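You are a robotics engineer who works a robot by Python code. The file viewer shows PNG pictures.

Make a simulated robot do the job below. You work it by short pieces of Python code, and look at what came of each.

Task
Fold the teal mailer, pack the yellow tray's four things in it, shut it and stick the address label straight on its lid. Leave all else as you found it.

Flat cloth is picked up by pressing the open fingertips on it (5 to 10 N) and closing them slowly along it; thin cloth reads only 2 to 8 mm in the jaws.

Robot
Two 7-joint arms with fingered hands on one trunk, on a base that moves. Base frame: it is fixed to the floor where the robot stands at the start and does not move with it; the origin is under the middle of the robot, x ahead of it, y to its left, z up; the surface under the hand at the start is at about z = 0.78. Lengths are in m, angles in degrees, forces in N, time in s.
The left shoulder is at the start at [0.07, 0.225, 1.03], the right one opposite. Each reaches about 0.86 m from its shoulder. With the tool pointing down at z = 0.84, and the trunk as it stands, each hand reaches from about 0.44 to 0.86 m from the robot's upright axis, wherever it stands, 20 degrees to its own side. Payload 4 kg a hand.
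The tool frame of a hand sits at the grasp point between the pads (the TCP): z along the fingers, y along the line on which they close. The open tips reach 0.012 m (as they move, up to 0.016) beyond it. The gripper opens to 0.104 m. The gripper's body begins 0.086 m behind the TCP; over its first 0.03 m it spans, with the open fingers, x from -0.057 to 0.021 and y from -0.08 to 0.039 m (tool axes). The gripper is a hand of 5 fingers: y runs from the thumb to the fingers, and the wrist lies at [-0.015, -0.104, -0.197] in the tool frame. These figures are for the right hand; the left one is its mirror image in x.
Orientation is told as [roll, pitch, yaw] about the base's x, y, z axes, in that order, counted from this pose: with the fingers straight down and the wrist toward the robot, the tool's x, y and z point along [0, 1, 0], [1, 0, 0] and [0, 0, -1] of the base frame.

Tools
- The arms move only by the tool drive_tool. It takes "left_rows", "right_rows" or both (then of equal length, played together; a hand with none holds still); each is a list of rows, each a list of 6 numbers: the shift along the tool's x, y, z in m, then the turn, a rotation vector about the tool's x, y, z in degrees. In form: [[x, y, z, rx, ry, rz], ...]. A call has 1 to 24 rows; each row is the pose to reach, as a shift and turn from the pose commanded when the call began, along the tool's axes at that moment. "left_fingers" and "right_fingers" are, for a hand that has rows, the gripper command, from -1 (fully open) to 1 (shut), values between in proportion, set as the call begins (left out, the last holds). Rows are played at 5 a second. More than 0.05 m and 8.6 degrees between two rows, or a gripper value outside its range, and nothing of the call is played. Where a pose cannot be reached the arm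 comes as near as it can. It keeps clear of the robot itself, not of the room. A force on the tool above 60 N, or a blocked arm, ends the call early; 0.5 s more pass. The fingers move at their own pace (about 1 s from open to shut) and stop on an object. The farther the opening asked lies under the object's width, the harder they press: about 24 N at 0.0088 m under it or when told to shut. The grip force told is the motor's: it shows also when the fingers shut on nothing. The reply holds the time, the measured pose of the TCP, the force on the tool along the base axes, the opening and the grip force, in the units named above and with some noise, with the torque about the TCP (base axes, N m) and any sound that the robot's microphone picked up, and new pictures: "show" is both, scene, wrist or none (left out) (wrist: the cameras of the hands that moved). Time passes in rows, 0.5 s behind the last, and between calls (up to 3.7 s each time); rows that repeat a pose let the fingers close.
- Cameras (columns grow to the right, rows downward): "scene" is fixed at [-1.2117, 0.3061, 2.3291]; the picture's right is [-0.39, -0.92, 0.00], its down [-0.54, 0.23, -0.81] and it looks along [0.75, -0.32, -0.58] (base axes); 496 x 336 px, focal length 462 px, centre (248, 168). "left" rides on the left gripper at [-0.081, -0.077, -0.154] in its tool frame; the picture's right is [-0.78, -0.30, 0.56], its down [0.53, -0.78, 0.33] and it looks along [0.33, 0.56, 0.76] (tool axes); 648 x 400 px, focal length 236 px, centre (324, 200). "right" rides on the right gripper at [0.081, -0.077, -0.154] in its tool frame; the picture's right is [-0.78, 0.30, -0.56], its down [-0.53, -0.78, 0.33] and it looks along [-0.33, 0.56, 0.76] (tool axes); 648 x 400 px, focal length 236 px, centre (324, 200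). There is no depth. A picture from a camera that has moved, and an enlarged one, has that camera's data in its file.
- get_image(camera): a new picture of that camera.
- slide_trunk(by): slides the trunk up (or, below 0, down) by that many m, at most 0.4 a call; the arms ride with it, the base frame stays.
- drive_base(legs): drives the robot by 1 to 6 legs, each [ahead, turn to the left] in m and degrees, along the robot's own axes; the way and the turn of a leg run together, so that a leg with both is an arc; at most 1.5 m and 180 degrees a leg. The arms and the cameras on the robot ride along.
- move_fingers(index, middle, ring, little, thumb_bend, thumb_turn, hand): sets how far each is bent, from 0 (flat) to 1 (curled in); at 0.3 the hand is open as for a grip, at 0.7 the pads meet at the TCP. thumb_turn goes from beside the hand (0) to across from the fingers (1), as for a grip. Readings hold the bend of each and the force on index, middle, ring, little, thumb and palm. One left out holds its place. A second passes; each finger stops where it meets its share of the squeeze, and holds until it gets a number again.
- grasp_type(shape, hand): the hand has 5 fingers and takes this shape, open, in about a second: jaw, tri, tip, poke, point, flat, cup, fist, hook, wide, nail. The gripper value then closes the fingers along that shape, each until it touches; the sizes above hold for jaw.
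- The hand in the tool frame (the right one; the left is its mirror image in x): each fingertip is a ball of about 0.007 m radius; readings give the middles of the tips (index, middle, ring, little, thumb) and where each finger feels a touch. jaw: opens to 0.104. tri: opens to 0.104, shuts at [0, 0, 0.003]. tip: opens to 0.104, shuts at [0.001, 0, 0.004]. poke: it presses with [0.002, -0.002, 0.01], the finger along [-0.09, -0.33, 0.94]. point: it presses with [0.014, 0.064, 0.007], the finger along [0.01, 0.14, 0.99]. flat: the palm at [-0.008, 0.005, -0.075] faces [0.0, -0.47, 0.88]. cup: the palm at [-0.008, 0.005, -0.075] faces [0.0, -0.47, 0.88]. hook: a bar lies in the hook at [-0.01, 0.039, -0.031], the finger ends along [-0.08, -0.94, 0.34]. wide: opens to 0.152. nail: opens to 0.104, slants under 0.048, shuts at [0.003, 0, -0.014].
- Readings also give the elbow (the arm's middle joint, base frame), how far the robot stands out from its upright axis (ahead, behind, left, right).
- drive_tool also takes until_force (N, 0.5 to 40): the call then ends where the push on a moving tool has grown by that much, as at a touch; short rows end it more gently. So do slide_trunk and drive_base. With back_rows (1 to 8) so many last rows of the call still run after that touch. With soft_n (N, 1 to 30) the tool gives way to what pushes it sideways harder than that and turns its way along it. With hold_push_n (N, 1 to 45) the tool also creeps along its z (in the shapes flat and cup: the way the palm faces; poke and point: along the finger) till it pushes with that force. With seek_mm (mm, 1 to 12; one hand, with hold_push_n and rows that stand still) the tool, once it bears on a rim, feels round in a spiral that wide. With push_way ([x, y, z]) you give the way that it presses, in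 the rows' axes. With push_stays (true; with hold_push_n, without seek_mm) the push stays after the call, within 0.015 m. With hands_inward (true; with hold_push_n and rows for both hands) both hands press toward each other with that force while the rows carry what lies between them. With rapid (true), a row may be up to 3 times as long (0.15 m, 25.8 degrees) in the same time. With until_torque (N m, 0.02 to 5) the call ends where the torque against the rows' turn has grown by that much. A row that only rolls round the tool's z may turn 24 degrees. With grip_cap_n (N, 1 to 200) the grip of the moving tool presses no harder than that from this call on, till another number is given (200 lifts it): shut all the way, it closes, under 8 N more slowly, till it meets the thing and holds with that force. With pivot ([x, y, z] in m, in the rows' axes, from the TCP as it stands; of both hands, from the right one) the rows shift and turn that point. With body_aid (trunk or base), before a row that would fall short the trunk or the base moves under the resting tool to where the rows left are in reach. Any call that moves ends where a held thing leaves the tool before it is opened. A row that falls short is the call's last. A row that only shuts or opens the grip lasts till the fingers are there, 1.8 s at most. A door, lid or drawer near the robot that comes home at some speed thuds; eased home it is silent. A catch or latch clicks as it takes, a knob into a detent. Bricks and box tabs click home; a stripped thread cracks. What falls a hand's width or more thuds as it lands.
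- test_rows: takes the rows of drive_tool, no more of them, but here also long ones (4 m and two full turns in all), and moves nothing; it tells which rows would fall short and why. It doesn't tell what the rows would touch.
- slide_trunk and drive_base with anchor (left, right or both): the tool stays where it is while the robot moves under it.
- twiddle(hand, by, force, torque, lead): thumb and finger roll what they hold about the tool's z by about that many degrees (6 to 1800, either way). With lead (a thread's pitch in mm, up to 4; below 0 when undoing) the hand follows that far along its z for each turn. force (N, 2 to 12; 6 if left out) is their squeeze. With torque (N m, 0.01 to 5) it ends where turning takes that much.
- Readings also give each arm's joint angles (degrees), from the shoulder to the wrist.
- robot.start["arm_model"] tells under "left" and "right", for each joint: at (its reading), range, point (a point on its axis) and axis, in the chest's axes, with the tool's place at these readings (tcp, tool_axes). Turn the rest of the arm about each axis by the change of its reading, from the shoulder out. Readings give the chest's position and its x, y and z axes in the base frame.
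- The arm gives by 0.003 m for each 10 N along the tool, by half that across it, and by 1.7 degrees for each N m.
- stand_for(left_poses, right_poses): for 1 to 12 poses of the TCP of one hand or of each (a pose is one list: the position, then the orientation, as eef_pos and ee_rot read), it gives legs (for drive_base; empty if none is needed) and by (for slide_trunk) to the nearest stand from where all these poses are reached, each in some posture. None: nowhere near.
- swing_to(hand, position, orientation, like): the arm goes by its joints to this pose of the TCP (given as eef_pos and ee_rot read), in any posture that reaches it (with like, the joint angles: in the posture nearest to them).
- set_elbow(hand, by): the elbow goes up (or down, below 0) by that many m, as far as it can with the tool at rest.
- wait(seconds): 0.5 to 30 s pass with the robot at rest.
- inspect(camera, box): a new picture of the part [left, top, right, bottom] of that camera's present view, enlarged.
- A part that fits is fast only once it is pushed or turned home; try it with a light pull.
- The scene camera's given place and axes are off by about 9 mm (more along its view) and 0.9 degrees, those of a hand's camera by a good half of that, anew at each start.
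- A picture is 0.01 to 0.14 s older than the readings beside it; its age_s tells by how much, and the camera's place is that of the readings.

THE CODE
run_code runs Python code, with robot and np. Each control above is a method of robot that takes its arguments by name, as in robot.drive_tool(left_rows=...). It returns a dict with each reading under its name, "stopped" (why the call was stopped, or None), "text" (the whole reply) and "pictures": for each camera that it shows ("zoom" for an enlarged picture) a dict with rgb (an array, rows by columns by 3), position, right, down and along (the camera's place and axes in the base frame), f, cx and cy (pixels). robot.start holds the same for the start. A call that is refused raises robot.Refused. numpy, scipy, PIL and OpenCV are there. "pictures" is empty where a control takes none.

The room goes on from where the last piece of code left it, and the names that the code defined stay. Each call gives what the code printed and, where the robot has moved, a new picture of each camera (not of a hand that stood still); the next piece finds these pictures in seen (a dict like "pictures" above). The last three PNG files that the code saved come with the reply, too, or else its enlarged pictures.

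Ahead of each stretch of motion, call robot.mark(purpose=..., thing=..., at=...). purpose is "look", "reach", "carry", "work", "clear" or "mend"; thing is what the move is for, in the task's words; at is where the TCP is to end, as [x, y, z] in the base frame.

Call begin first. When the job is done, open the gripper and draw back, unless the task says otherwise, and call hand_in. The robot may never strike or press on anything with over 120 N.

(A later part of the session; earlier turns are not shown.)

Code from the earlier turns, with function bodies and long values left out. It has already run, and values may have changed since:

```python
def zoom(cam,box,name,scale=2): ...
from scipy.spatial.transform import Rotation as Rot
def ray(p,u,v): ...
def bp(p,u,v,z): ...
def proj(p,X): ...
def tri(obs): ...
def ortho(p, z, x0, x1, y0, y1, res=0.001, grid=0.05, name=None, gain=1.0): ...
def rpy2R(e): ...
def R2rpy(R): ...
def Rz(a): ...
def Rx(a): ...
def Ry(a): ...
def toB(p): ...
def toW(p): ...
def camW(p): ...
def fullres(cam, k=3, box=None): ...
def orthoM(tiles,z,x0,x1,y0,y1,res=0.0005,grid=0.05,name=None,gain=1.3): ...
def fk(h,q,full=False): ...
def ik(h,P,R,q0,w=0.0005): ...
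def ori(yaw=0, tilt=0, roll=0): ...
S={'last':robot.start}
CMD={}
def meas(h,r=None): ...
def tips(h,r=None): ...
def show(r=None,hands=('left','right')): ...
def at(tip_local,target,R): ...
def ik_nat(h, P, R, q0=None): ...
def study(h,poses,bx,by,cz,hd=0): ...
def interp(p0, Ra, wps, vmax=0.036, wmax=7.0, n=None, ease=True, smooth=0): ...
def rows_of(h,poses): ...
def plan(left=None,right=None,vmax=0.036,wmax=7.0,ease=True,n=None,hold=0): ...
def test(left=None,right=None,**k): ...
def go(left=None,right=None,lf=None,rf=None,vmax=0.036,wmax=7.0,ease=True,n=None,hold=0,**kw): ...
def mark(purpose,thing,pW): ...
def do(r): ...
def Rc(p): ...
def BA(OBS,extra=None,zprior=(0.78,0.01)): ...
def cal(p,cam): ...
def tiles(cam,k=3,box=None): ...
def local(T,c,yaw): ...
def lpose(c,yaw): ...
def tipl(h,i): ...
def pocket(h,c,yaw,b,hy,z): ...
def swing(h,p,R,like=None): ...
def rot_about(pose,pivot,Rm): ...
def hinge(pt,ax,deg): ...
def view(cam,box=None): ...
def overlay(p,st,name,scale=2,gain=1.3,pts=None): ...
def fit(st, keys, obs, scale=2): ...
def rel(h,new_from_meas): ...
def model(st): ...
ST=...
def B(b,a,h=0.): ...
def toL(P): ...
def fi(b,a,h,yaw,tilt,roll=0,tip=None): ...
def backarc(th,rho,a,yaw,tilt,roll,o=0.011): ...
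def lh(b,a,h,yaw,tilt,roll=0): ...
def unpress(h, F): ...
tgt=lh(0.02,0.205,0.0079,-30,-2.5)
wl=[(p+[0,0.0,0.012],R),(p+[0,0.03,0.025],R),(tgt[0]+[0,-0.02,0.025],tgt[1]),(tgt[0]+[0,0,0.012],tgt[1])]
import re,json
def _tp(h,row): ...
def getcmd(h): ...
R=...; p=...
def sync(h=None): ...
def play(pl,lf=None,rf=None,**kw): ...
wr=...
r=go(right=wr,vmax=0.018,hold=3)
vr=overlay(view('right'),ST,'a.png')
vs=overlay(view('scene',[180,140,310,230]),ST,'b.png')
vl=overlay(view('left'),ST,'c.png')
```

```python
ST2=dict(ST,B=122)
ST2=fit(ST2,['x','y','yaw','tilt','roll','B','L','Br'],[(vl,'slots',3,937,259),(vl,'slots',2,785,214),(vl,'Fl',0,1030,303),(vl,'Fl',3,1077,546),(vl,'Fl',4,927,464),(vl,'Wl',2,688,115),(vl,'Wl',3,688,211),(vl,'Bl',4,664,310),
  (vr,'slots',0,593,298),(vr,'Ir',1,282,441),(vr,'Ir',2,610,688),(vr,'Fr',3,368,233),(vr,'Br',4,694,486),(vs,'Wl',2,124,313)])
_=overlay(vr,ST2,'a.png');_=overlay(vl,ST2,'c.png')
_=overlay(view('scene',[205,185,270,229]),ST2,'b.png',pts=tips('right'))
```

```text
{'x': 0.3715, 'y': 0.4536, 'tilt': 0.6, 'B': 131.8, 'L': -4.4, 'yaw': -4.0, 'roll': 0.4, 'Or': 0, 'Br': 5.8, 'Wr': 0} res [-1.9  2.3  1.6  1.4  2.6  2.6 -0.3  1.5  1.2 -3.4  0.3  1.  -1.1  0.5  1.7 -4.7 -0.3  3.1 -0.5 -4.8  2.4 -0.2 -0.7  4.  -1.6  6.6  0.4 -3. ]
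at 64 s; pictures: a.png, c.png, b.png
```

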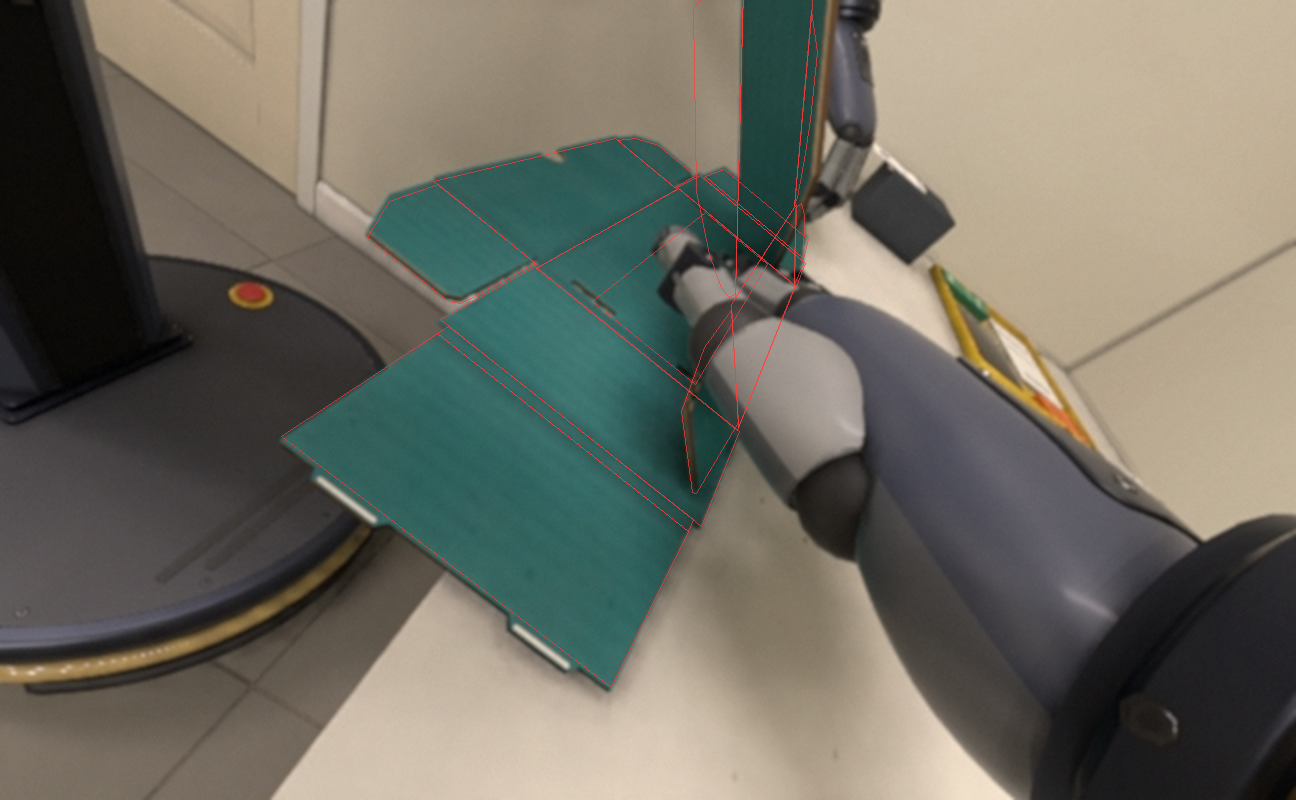

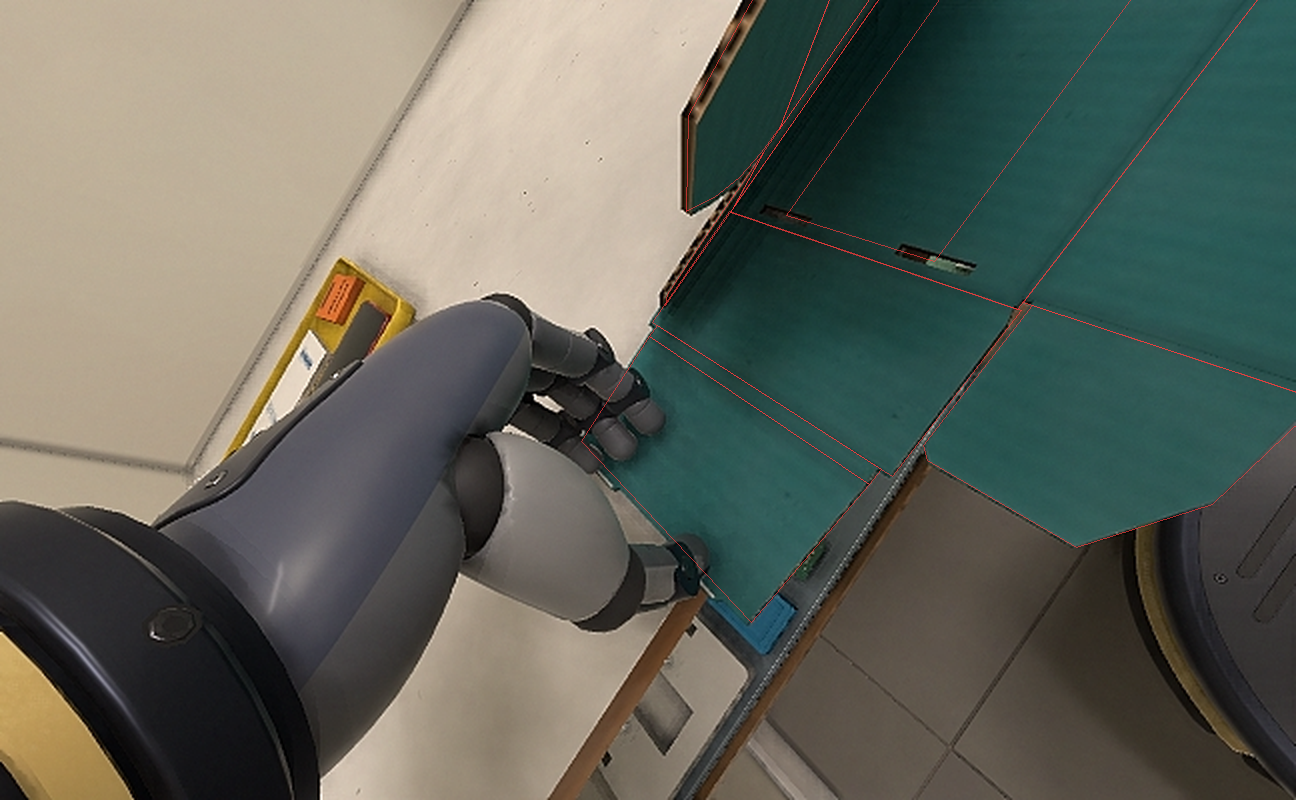

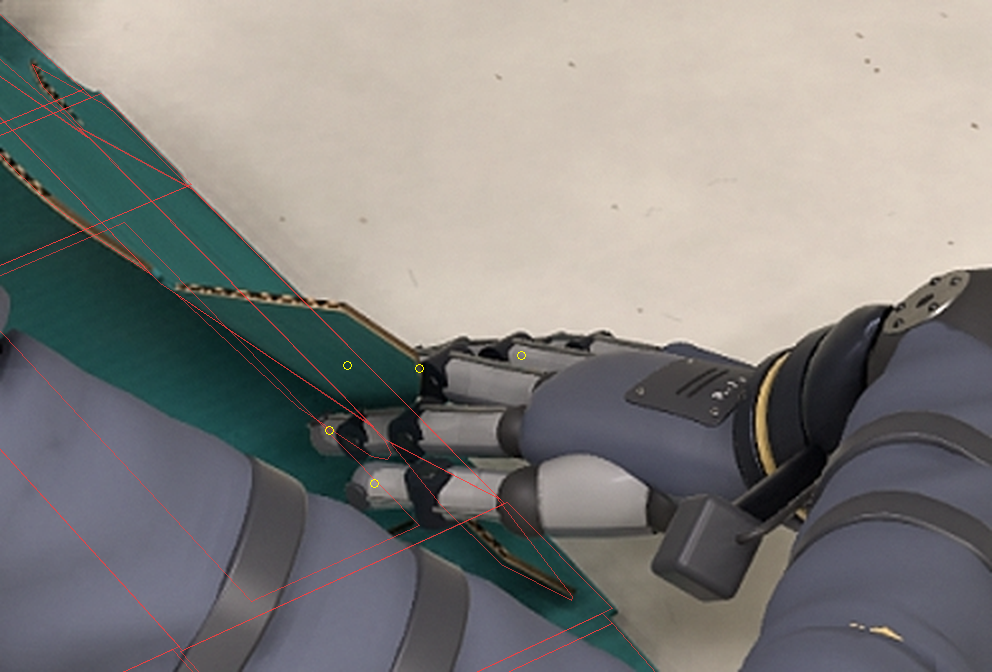

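```python
sync('right')
wr=[fi(-0.008,-0.095,0.066,100,12,6),fi(0.012,-0.125,0.078,100,12,2),fi(0.035,-0.165,0.088,98,12,0),fi(0.06,-0.195,0.11,95,12,0)]
mark('mend','teal mailer',wr[-1][0])
r=go(right=wr,vmax=0.013);show(r);print(toL(tips('right')))
ST3=dict(ST2,B=70,L=0,tilt=0,roll=0)
vr=overlay(view('right',[130,0,560,265]),ST3,'a.png');vs=overlay(view('scene',[180,140,310,230]),ST3,'b.png');vl=overlay(view('left'),ST3,'c.png')
```

```text
t 67.8 stopped: None | base [-0.0451  0.3964] -0.4 chest z 1.2004
left p [0.3851 0.6706 0.7953] rpy [ -0.    0.3 -28.3] F [ 3.2 -2.5 23.3] M [-0.47 -0.49  0.01] w 0.0406 gf 0.1 ff [18.7, 3.3, 0.1, 0.0, 1.2, 0.0]
    q [1.1, 61.8, -26.3, 118.0, 46.3, -47.6, 12.1] elbow [0.0461 0.9054 1.0381]
right p [0.4784 0.1718 0.8491] rpy [ -0.1 -12.1  96.9] F [ 0.2 -0.1  0. ] M [-0.01  0.    0.  ] w 0.0 gf 0.0 ff [0.1, 0.0, 0.0, 0.0, 0.0, 0.1]
    q [53.5, 47.4, -62.3, 73.3, 116.8, -74.4, -86.3] elbow [ 0.2209 -0.0621  1.0671]
  >> left_touch: [[-0.0096, 0.0291, 0.0121], [0.0082, 0.0265, 0.0111], -, -, [-0.0036, -0.0324, 0.0116]]
  >> right joints allow a turn about the tool's z of: [230.0, -100.0]
[[ 0.0587 -0.1944  0.11  ]
 [ 0.0809 -0.1826  0.1073]
 [ 0.102  -0.1904  0.1105]
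 [ 0.1273 -0.2121  0.1175]
 [ 0.0337 -0.2418  0.1244]]
at 68 s; pictures: scene, right, a.png, b.png, c.png
```

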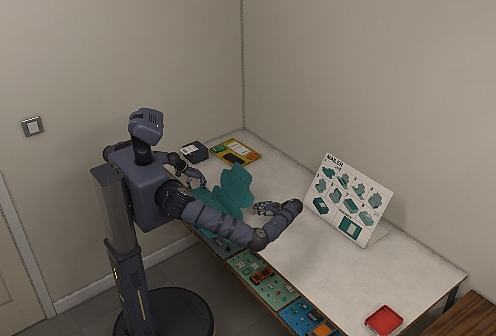

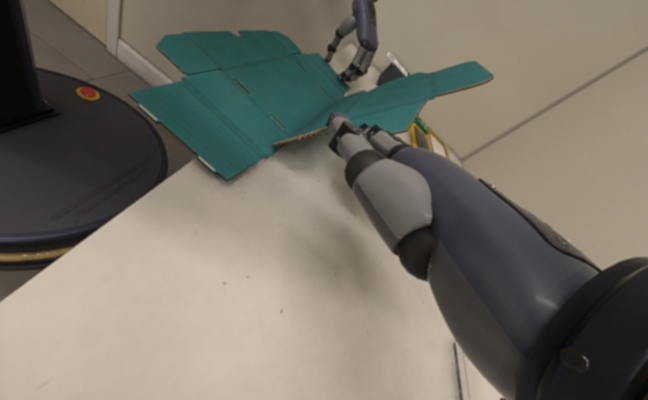

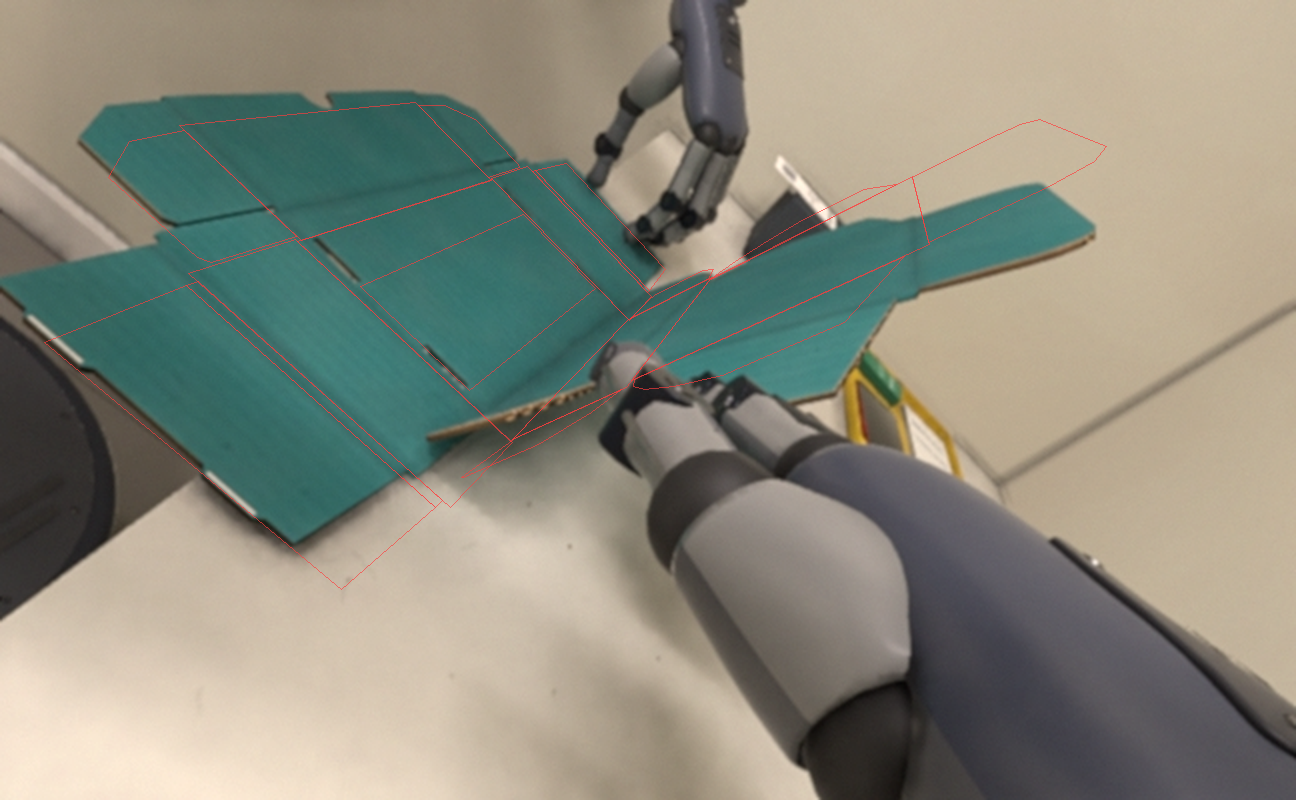

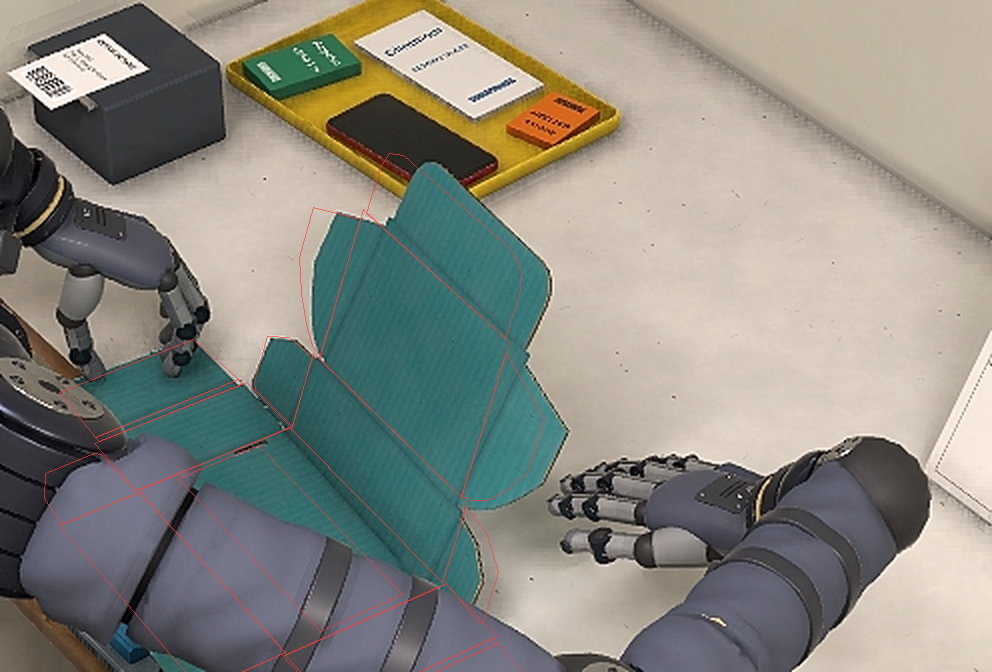

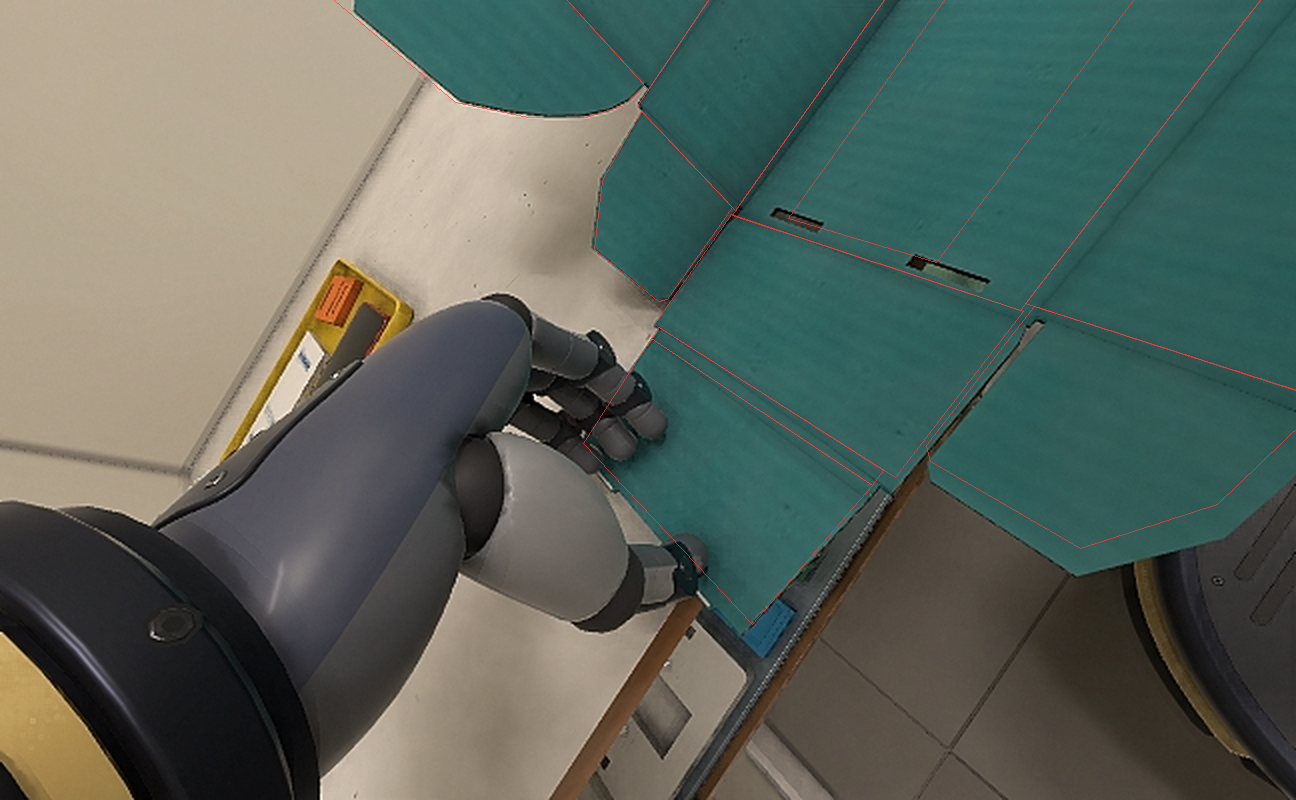

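```python
ST=fit(ST3,['x','y','yaw','B','L','Br','Wr'],[(vl,'slots',3,948,273),(vl,'slots',2,797,219),(vl,'Fl',0,1044,322),(vl,'Fl',3,1076,575),(vl,'Wl',3,459,101),(vl,'Bl',3,594,247),
  (vr,'slots',0,336,260),(vr,'slots',1,446,367),(vr,'Ir',2,295,543),(vr,'Fr',3,80,140),(vr,'Br',4,430,437),(vr,'Wr',2,836,394),(vr,'L',1,918,295),(vs,'Wl',2,336,213),(vs,'Wr',2,568,430),(vs,'L',1,528,356)])
_=overlay(vr,ST,'a.png');_=overlay(vs,ST,'b.png')
```

```text
{'x': 0.3619, 'y': 0.4559, 'tilt': 0, 'B': 62.8, 'L': -1.6, 'yaw': -6.6, 'roll': 0, 'Or': 0, 'Br': 11.2, 'Wr': -13.9} res [-1.3  2.   1.5  2.1  0.1  3.1 -0.1 -0.5  6.8  3.8  3.9 -0.1  3.3  1.5  0.7  1.  -4.3  6.4  3.7 -0.6 -2.4  0.8 -1.2  0.8  1.8 -1.5  2.2 -0.3 -1.5  2.6 -1.2
 -1.7]
at 68 s; pictures: a.png, b.png
```

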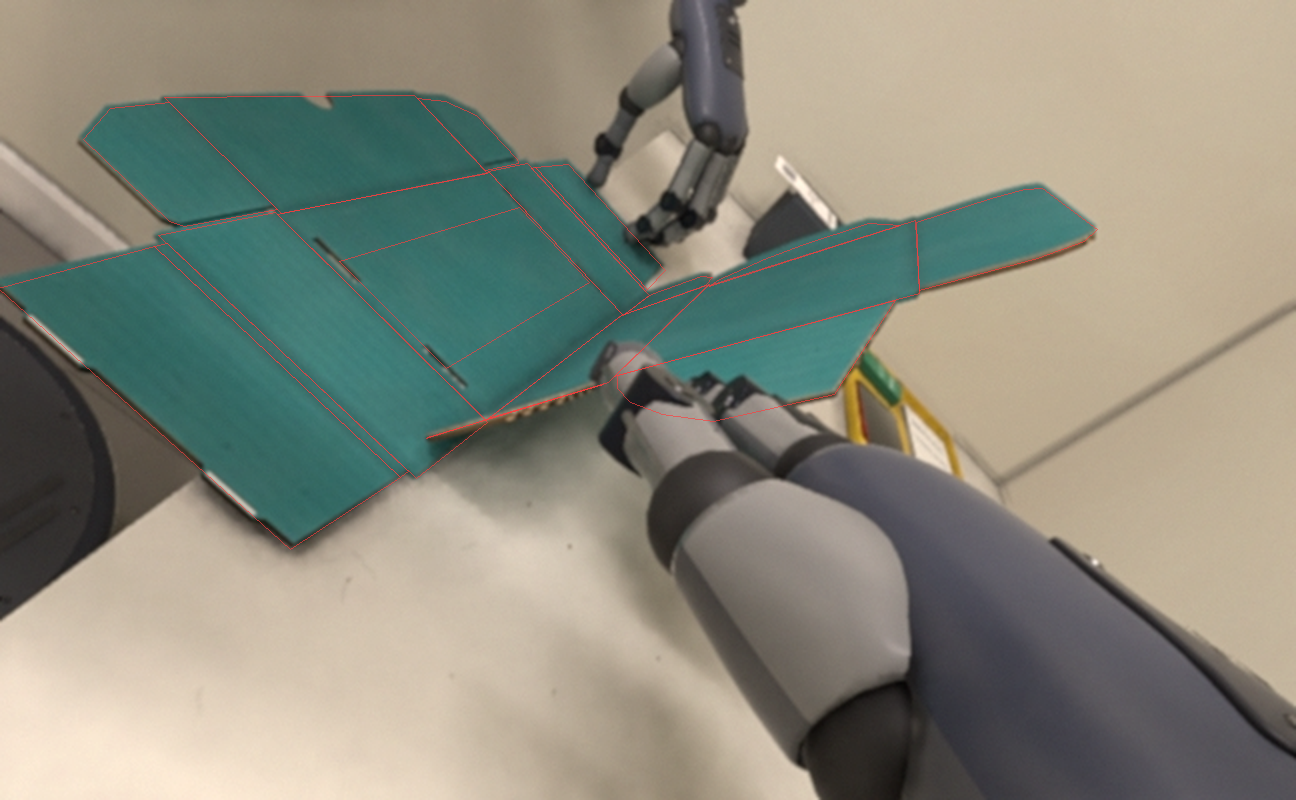

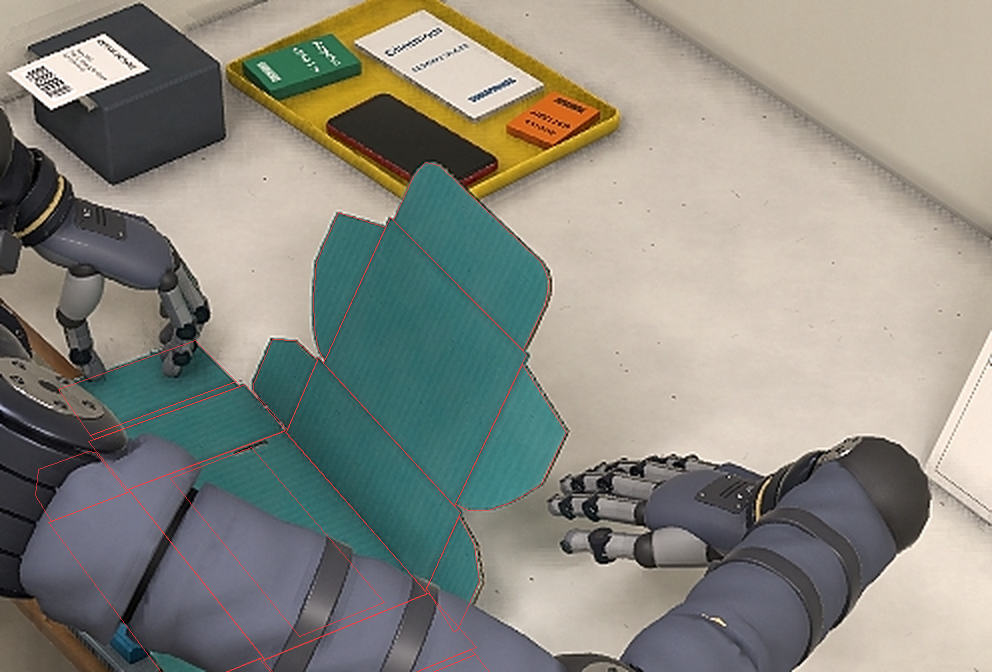

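```python
def clear_of(panel,pts,st=None):
    # signed distance of points from a panel's plane, + = inner side
    T=model(st or ST)[1][panel];return (np.asarray(pts)-T[:3,3])@T[:3,2]
FL_=np.array(S['last']['right_fingertips'])
def tipsat(pose,loc=None): return (FL_ if loc is None else loc)@pose[1].T+pose[0]
sync('right')
w0=[backarc(62.8,0.14,-0.185,100,12,0,0.045),backarc(62.8,0.14,-0.07,100,12,0,0.04)]
print(clear_of('L',tipsat(w0[0])),clear_of('L',tipsat(w0[1])),clear_of('Wr',tipsat(w0[1])))
wr=w0+[backarc(75,0.145,-0.05,102,12,0,0.014),backarc(90,0.145,-0.045,102,12,0,0.014),backarc(105,0.143,-0.045,102,12,2,0.013),backarc(120,0.14,-0.045,100,12,4,0.012),backarc(135,0.135,-0.045,98,12,6,0.011)]
test(right=wr,vmax=0.026)
mark('work','teal mailer',wr[-1][0])
r=go(right=wr,vmax=0.026);show(r);print(toL(tips('right')))
ST2=dict(ST,B=135,Wr=0,Br=5)
vr=overlay(view('right'),ST2,'a.png');vs=overlay(view('scene',[180,160,290,235]),ST2,'b.png');vl=overlay(view('left'),ST2,'c.png')
```

```text
[-0.0429 -0.0628 -0.0802 -0.1006 -0.0177] [-0.038  -0.0578 -0.0752 -0.0956 -0.0127] [-0.0424 -0.0649 -0.0805 -0.0956 -0.0061]
16 rows: every row is in reach
right fingertips at the last pose, as now bent (base frame): [[0.484, -0.216, 0.884], [0.5, -0.235, 0.879], [0.497, -0.258, 0.88], [0.48, -0.287, 0.885], [0.434, -0.203, 0.901]]
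t 71.5 stopped: None | base [-0.0451  0.3964] -0.4 chest z 1.2004
left p [0.385  0.6709 0.7953] rpy [  0.2   0.2 -28.2] F [ 3.5 -0.3 23.3] M [-0.44 -0.5   0.04] w 0.0402 gf 0.0 ff [19.9, 2.8, 0.0, 0.1, 0.5, 0.1]
    q [1.0, 61.8, -26.3, 118.0, 46.2, -47.6, 12.2] elbow [0.0461 0.9054 1.0381]
right p [0.3398 0.3243 0.8408] rpy [  5.7 -12.8  89.5] F [ 0.4 -3.3  2.7] M [ 0.46 -0.12 -0.31] w 0.0 gf 0.1 ff [6.6, 0.1, 0.0, 0.0, 6.3, 2.0]
    q [47.8, 49.9, -73.3, 110.4, 98.8, -47.6, -47.7] elbow [ 0.1947 -0.0683  1.0502]
  >> left_touch: [[-0.0106, 0.0282, 0.0119], [0.0081, 0.0249, 0.0108], -, -, [-0.0037, -0.0315, 0.0125]]
  >> right_touch: [[0.0129, 0.0993, -0.0247], -, -, -, [0.0328, 0.0415, -0.0607]]
  >> right joints allow a turn about the tool's z of: [170.0, -160.0]
[[-0.0237 -0.0437  0.1086]
 [-0.0041 -0.0334  0.099 ]
 [ 0.0175 -0.0403  0.1001]
 [ 0.0442 -0.0611  0.1044]
 [-0.0496 -0.0951  0.1207]]
at 72 s; pictures: scene, right, a.png, b.png, c.png
```

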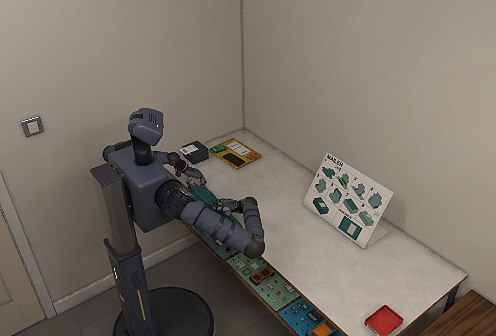

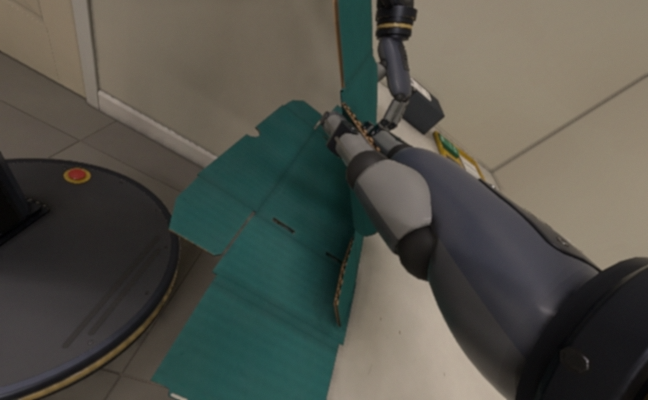

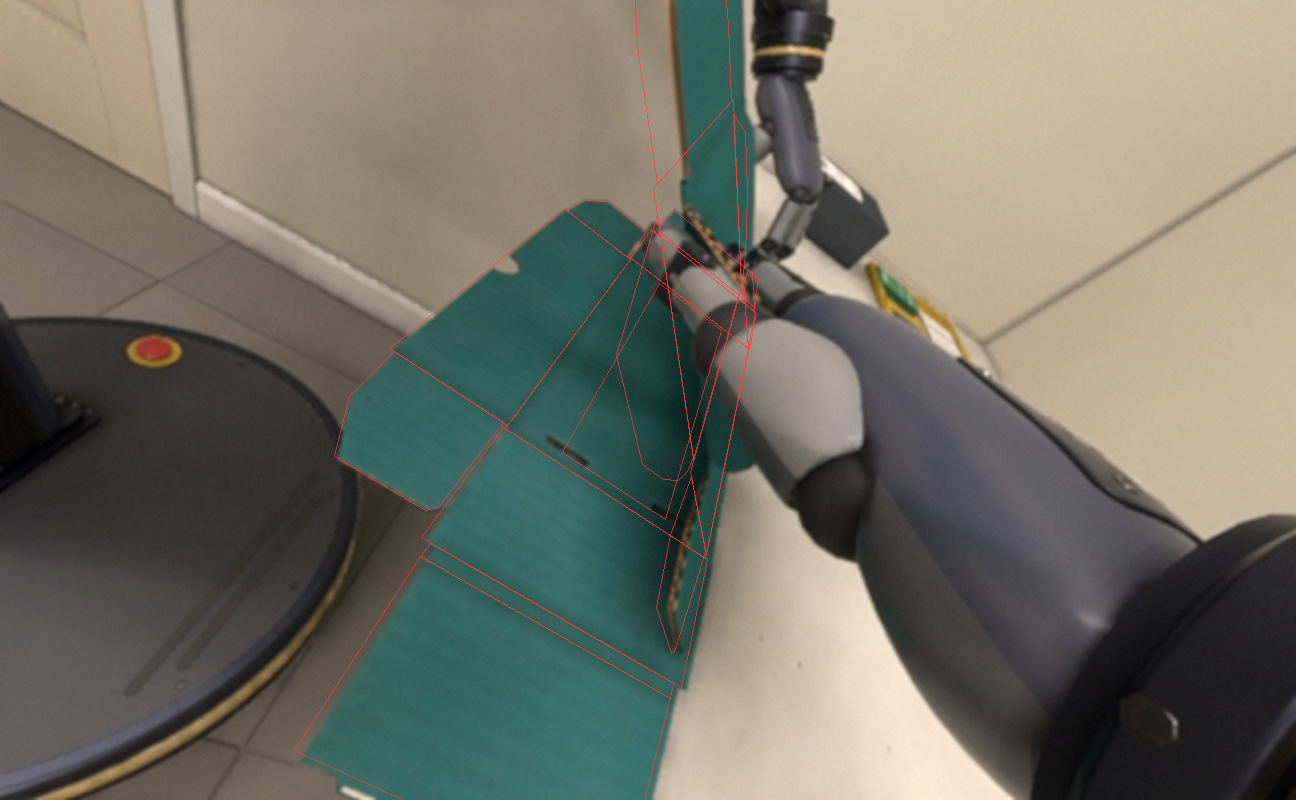

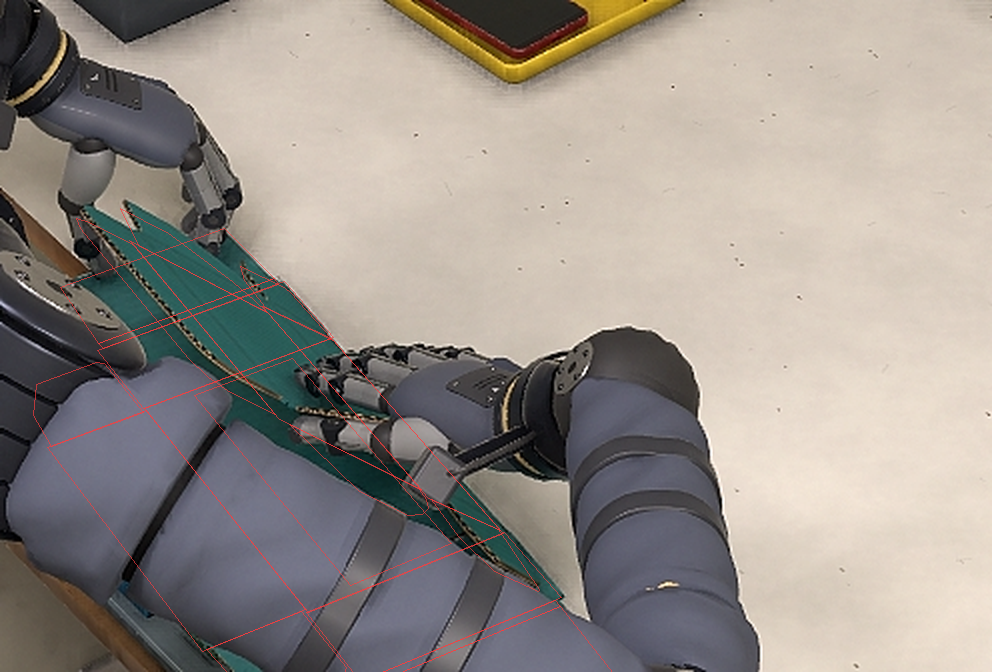

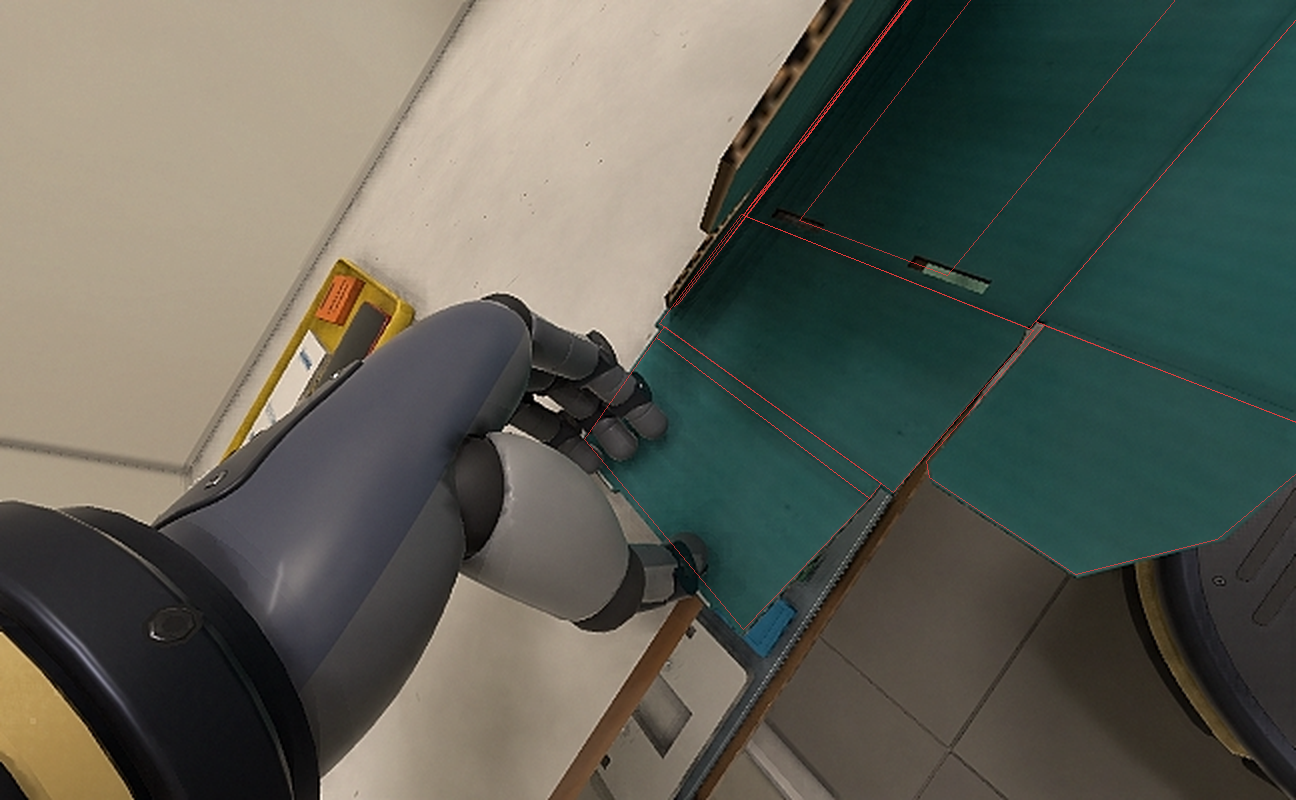

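```python
sync('right')
wr=[backarc(132,0.128,-0.114,98,12,6,0.011),backarc(132,0.125,-0.114,122,0,20,0.012)]
test(right=wr,vmax=0.016,wmax=6)
mark('mend','teal mailer',wr[-1][0])
r=go(right=wr,vmax=0.016,wmax=6);show(r);print(toL(tips('right')))
ST2=dict(ST,B=131,Wr=-5,Br=5);print(clear_of('Wr',tips('right'),ST2))
vr=overlay(view('right',[130,0,560,265]),ST2,'a.png');vs=overlay(view('scene',[195,170,277,226]),ST2,'b.png')
```

```text
11 rows: every row is in reach
right fingertips at the last pose, as now bent (base frame): [[0.421, -0.239, 0.885], [0.437, -0.248, 0.869], [0.444, -0.27, 0.867], [0.444, -0.304, 0.87], [0.371, -0.248, 0.915]]
t 74.3 stopped: None | base [-0.0451  0.3964] -0.4 chest z 1.2002
left p [0.3852 0.6707 0.7953] rpy [ -0.1   0.1 -28.2] F [ 3.6 -2.2 23.2] M [-0.41 -0.55  0.01] w 0.0402 gf 0.2 ff [14.8, 7.3, 0.0, 0.1, 0.6, 0.1]
    q [0.9, 61.8, -26.3, 118.0, 46.2, -47.4, 12.2] elbow [0.0461 0.9054 1.0381]
right p [0.3809 0.2595 0.8555] rpy [ 20.    0.1 115.4] F [ 0.7 -0.3  0.8] M [ 0.08  0.04 -0.06] w 0.0959 gf 0.1 ff [0.7, 0.1, 0.1, 0.0, 0.1, 0.1]
    q [62.1, 36.1, -76.6, 84.0, 109.5, -87.9, -65.3] elbow [ 0.2723 -0.0086  1.0729]
  >> left_touch: [[-0.01, 0.0287, 0.0126], [0.0078, 0.0259, 0.0122], -, -, [-0.0033, -0.0316, 0.0118]]
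  >> right_touch: [[0.012, 0.0988, -0.0209], -, -, -, -]
  >> right joints allow a turn about the tool's z of: [220.0, -110.0]
[[-0.0103 -0.1109  0.1003]
 [ 0.0002 -0.0943  0.0867]
 [ 0.0225 -0.0906  0.0846]
 [ 0.0561 -0.0954  0.0878]
 [-0.0069 -0.1572  0.131 ]]
[-0.0087 -0.0096 -0.0257 -0.0531 -0.0267]
at 74 s; pictures: scene, right, a.png, b.png
```

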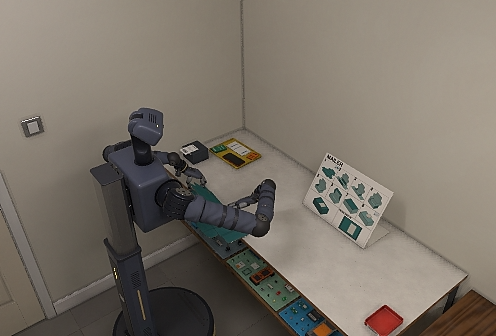

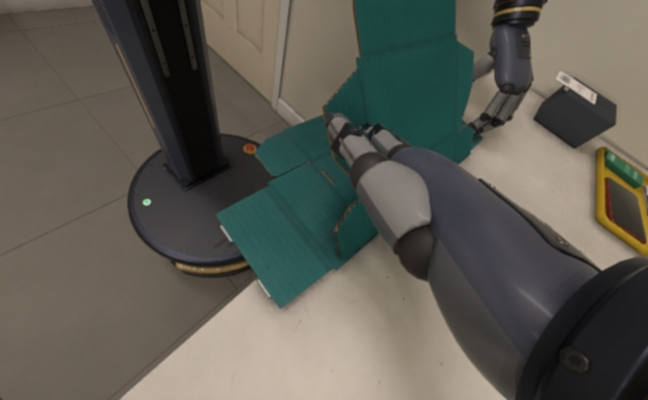

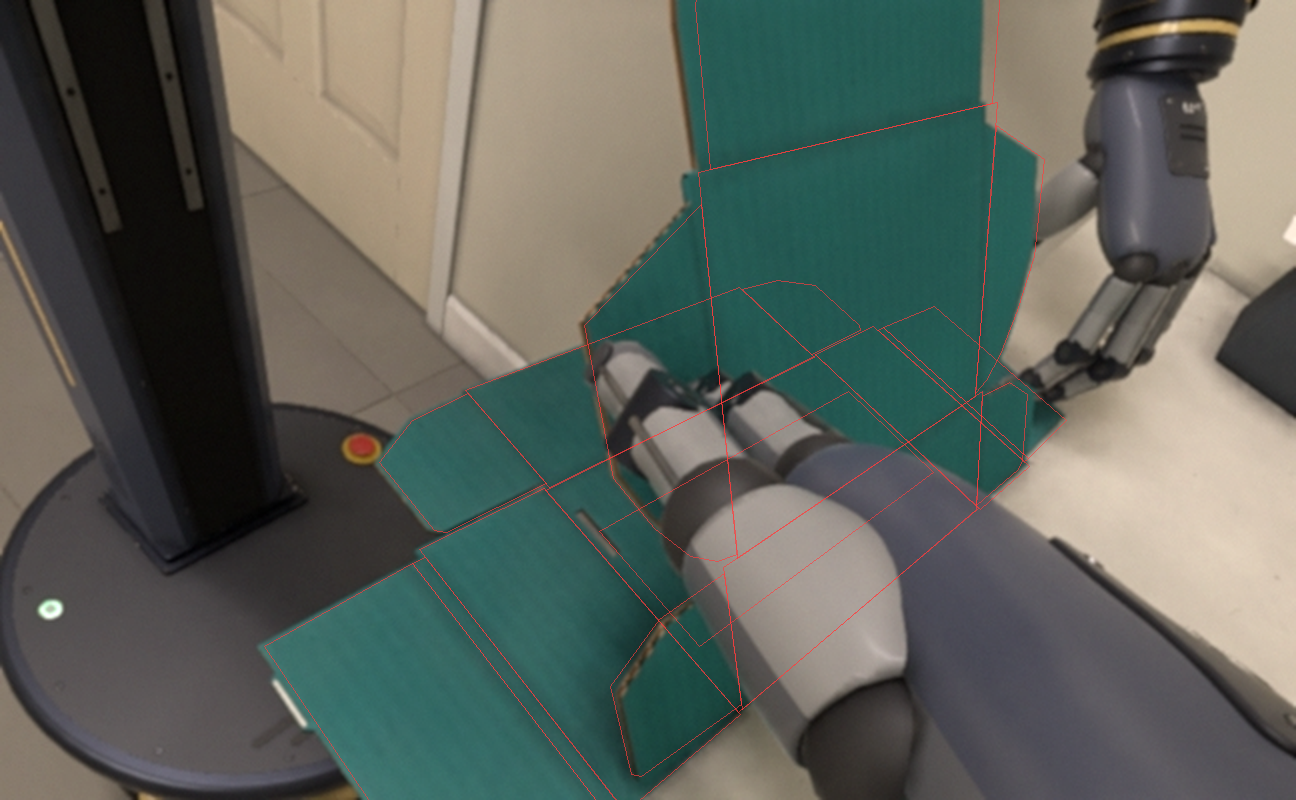

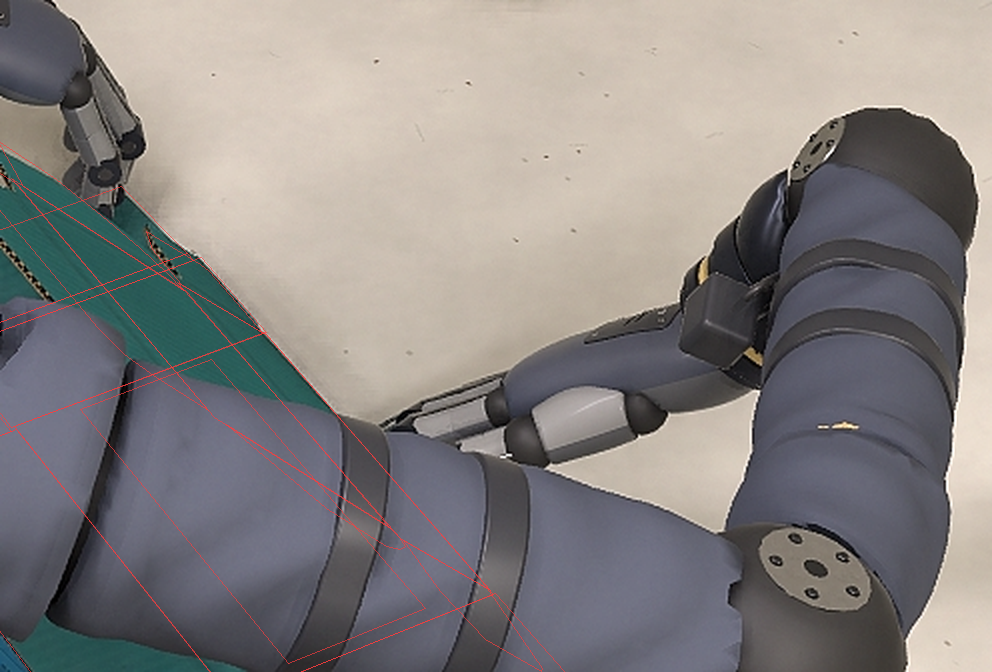

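```python
sync('right')
wr=[backarc(135,0.122,-0.085,120,0,18,0.011),backarc(145,0.115,-0.075,116,0,15,0.011),backarc(158,0.108,-0.072,110,0,10,0.011),backarc(170,0.102,-0.072,105,0,4,0.011)]
mark('work','teal mailer',wr[-1][0])
r=go(right=wr,vmax=0.008,wmax=4,until_force=3.5);show(r);print(toL(tips('right')))
ST2=dict(ST,B=168,Wr=-10,Br=3);print(clear_of('L',tips('right'),ST2))
vr=overlay(view('right',[130,0,560,265]),ST2,'a.png');vs=overlay(view('scene',[180,170,280,238]),ST2,'b.png');vl=overlay(view('left'),ST2,'c.png')
```

```text
t 77.4 stopped: stopped in row 9 (right hand): the force on the tool changed by as much as was asked; the commanded pose now lies on the row's line, as far along as the tool got | base [-0.0451  0.3964] -0.4 chest z 1.1993
left p [0.3847 0.6709 0.7952] rpy [  0.1   0.3 -28.2] F [ 2.3 -2.9 23. ] M [-0.36 -0.54  0.03] w 0.0412 gf 0.0 ff [15.5, 6.7, 0.1, 0.0, 0.7, 0.0]
    q [1.0, 61.9, -26.3, 118.1, 46.3, -47.7, 12.2] elbow [0.0461 0.9054 1.0381]
right p [0.3645 0.2977 0.8324] rpy [ 14.8  -0.9 108.7] F [-0.7  0.8  3.1] M [ 0.33  0.12 -0.05] w 0.0959 gf 0.0 ff [0.5, 2.7, 0.0, 0.0, 0.0, 0.0]
    q [58.2, 37.5, -77.0, 91.5, 105.1, -75.5, -59.1] elbow [ 0.26   -0.0165  1.0594]
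  >> left_touch: [[-0.0102, 0.0281, 0.0121], [0.008, 0.0258, 0.0115], -, -, [-0.0039, -0.0324, 0.0117]]
  >> right_touch: [[0.0131, 0.0974, -0.0181], [-0.0093, 0.1065, -0.014], -, -, -]
  >> right joints allow a turn about the tool's z of: [200.0, -130.0]
  >> stopped in row 9 (right hand): the force on the tool changed by as much as was asked; the commanded pose now lies on the row's line, as far along as the tool got
[[-0.0246 -0.0718  0.0778]
 [-0.0098 -0.0549  0.067 ]
 [ 0.0128 -0.0538  0.0666]
 [ 0.0453 -0.0627  0.0717]
 [-0.0274 -0.1188  0.1067]]
[-0.0581 -0.0511 -0.056  -0.0686 -0.0855]
at 77 s; pictures: scene, right, a.png, b.png, c.png
```

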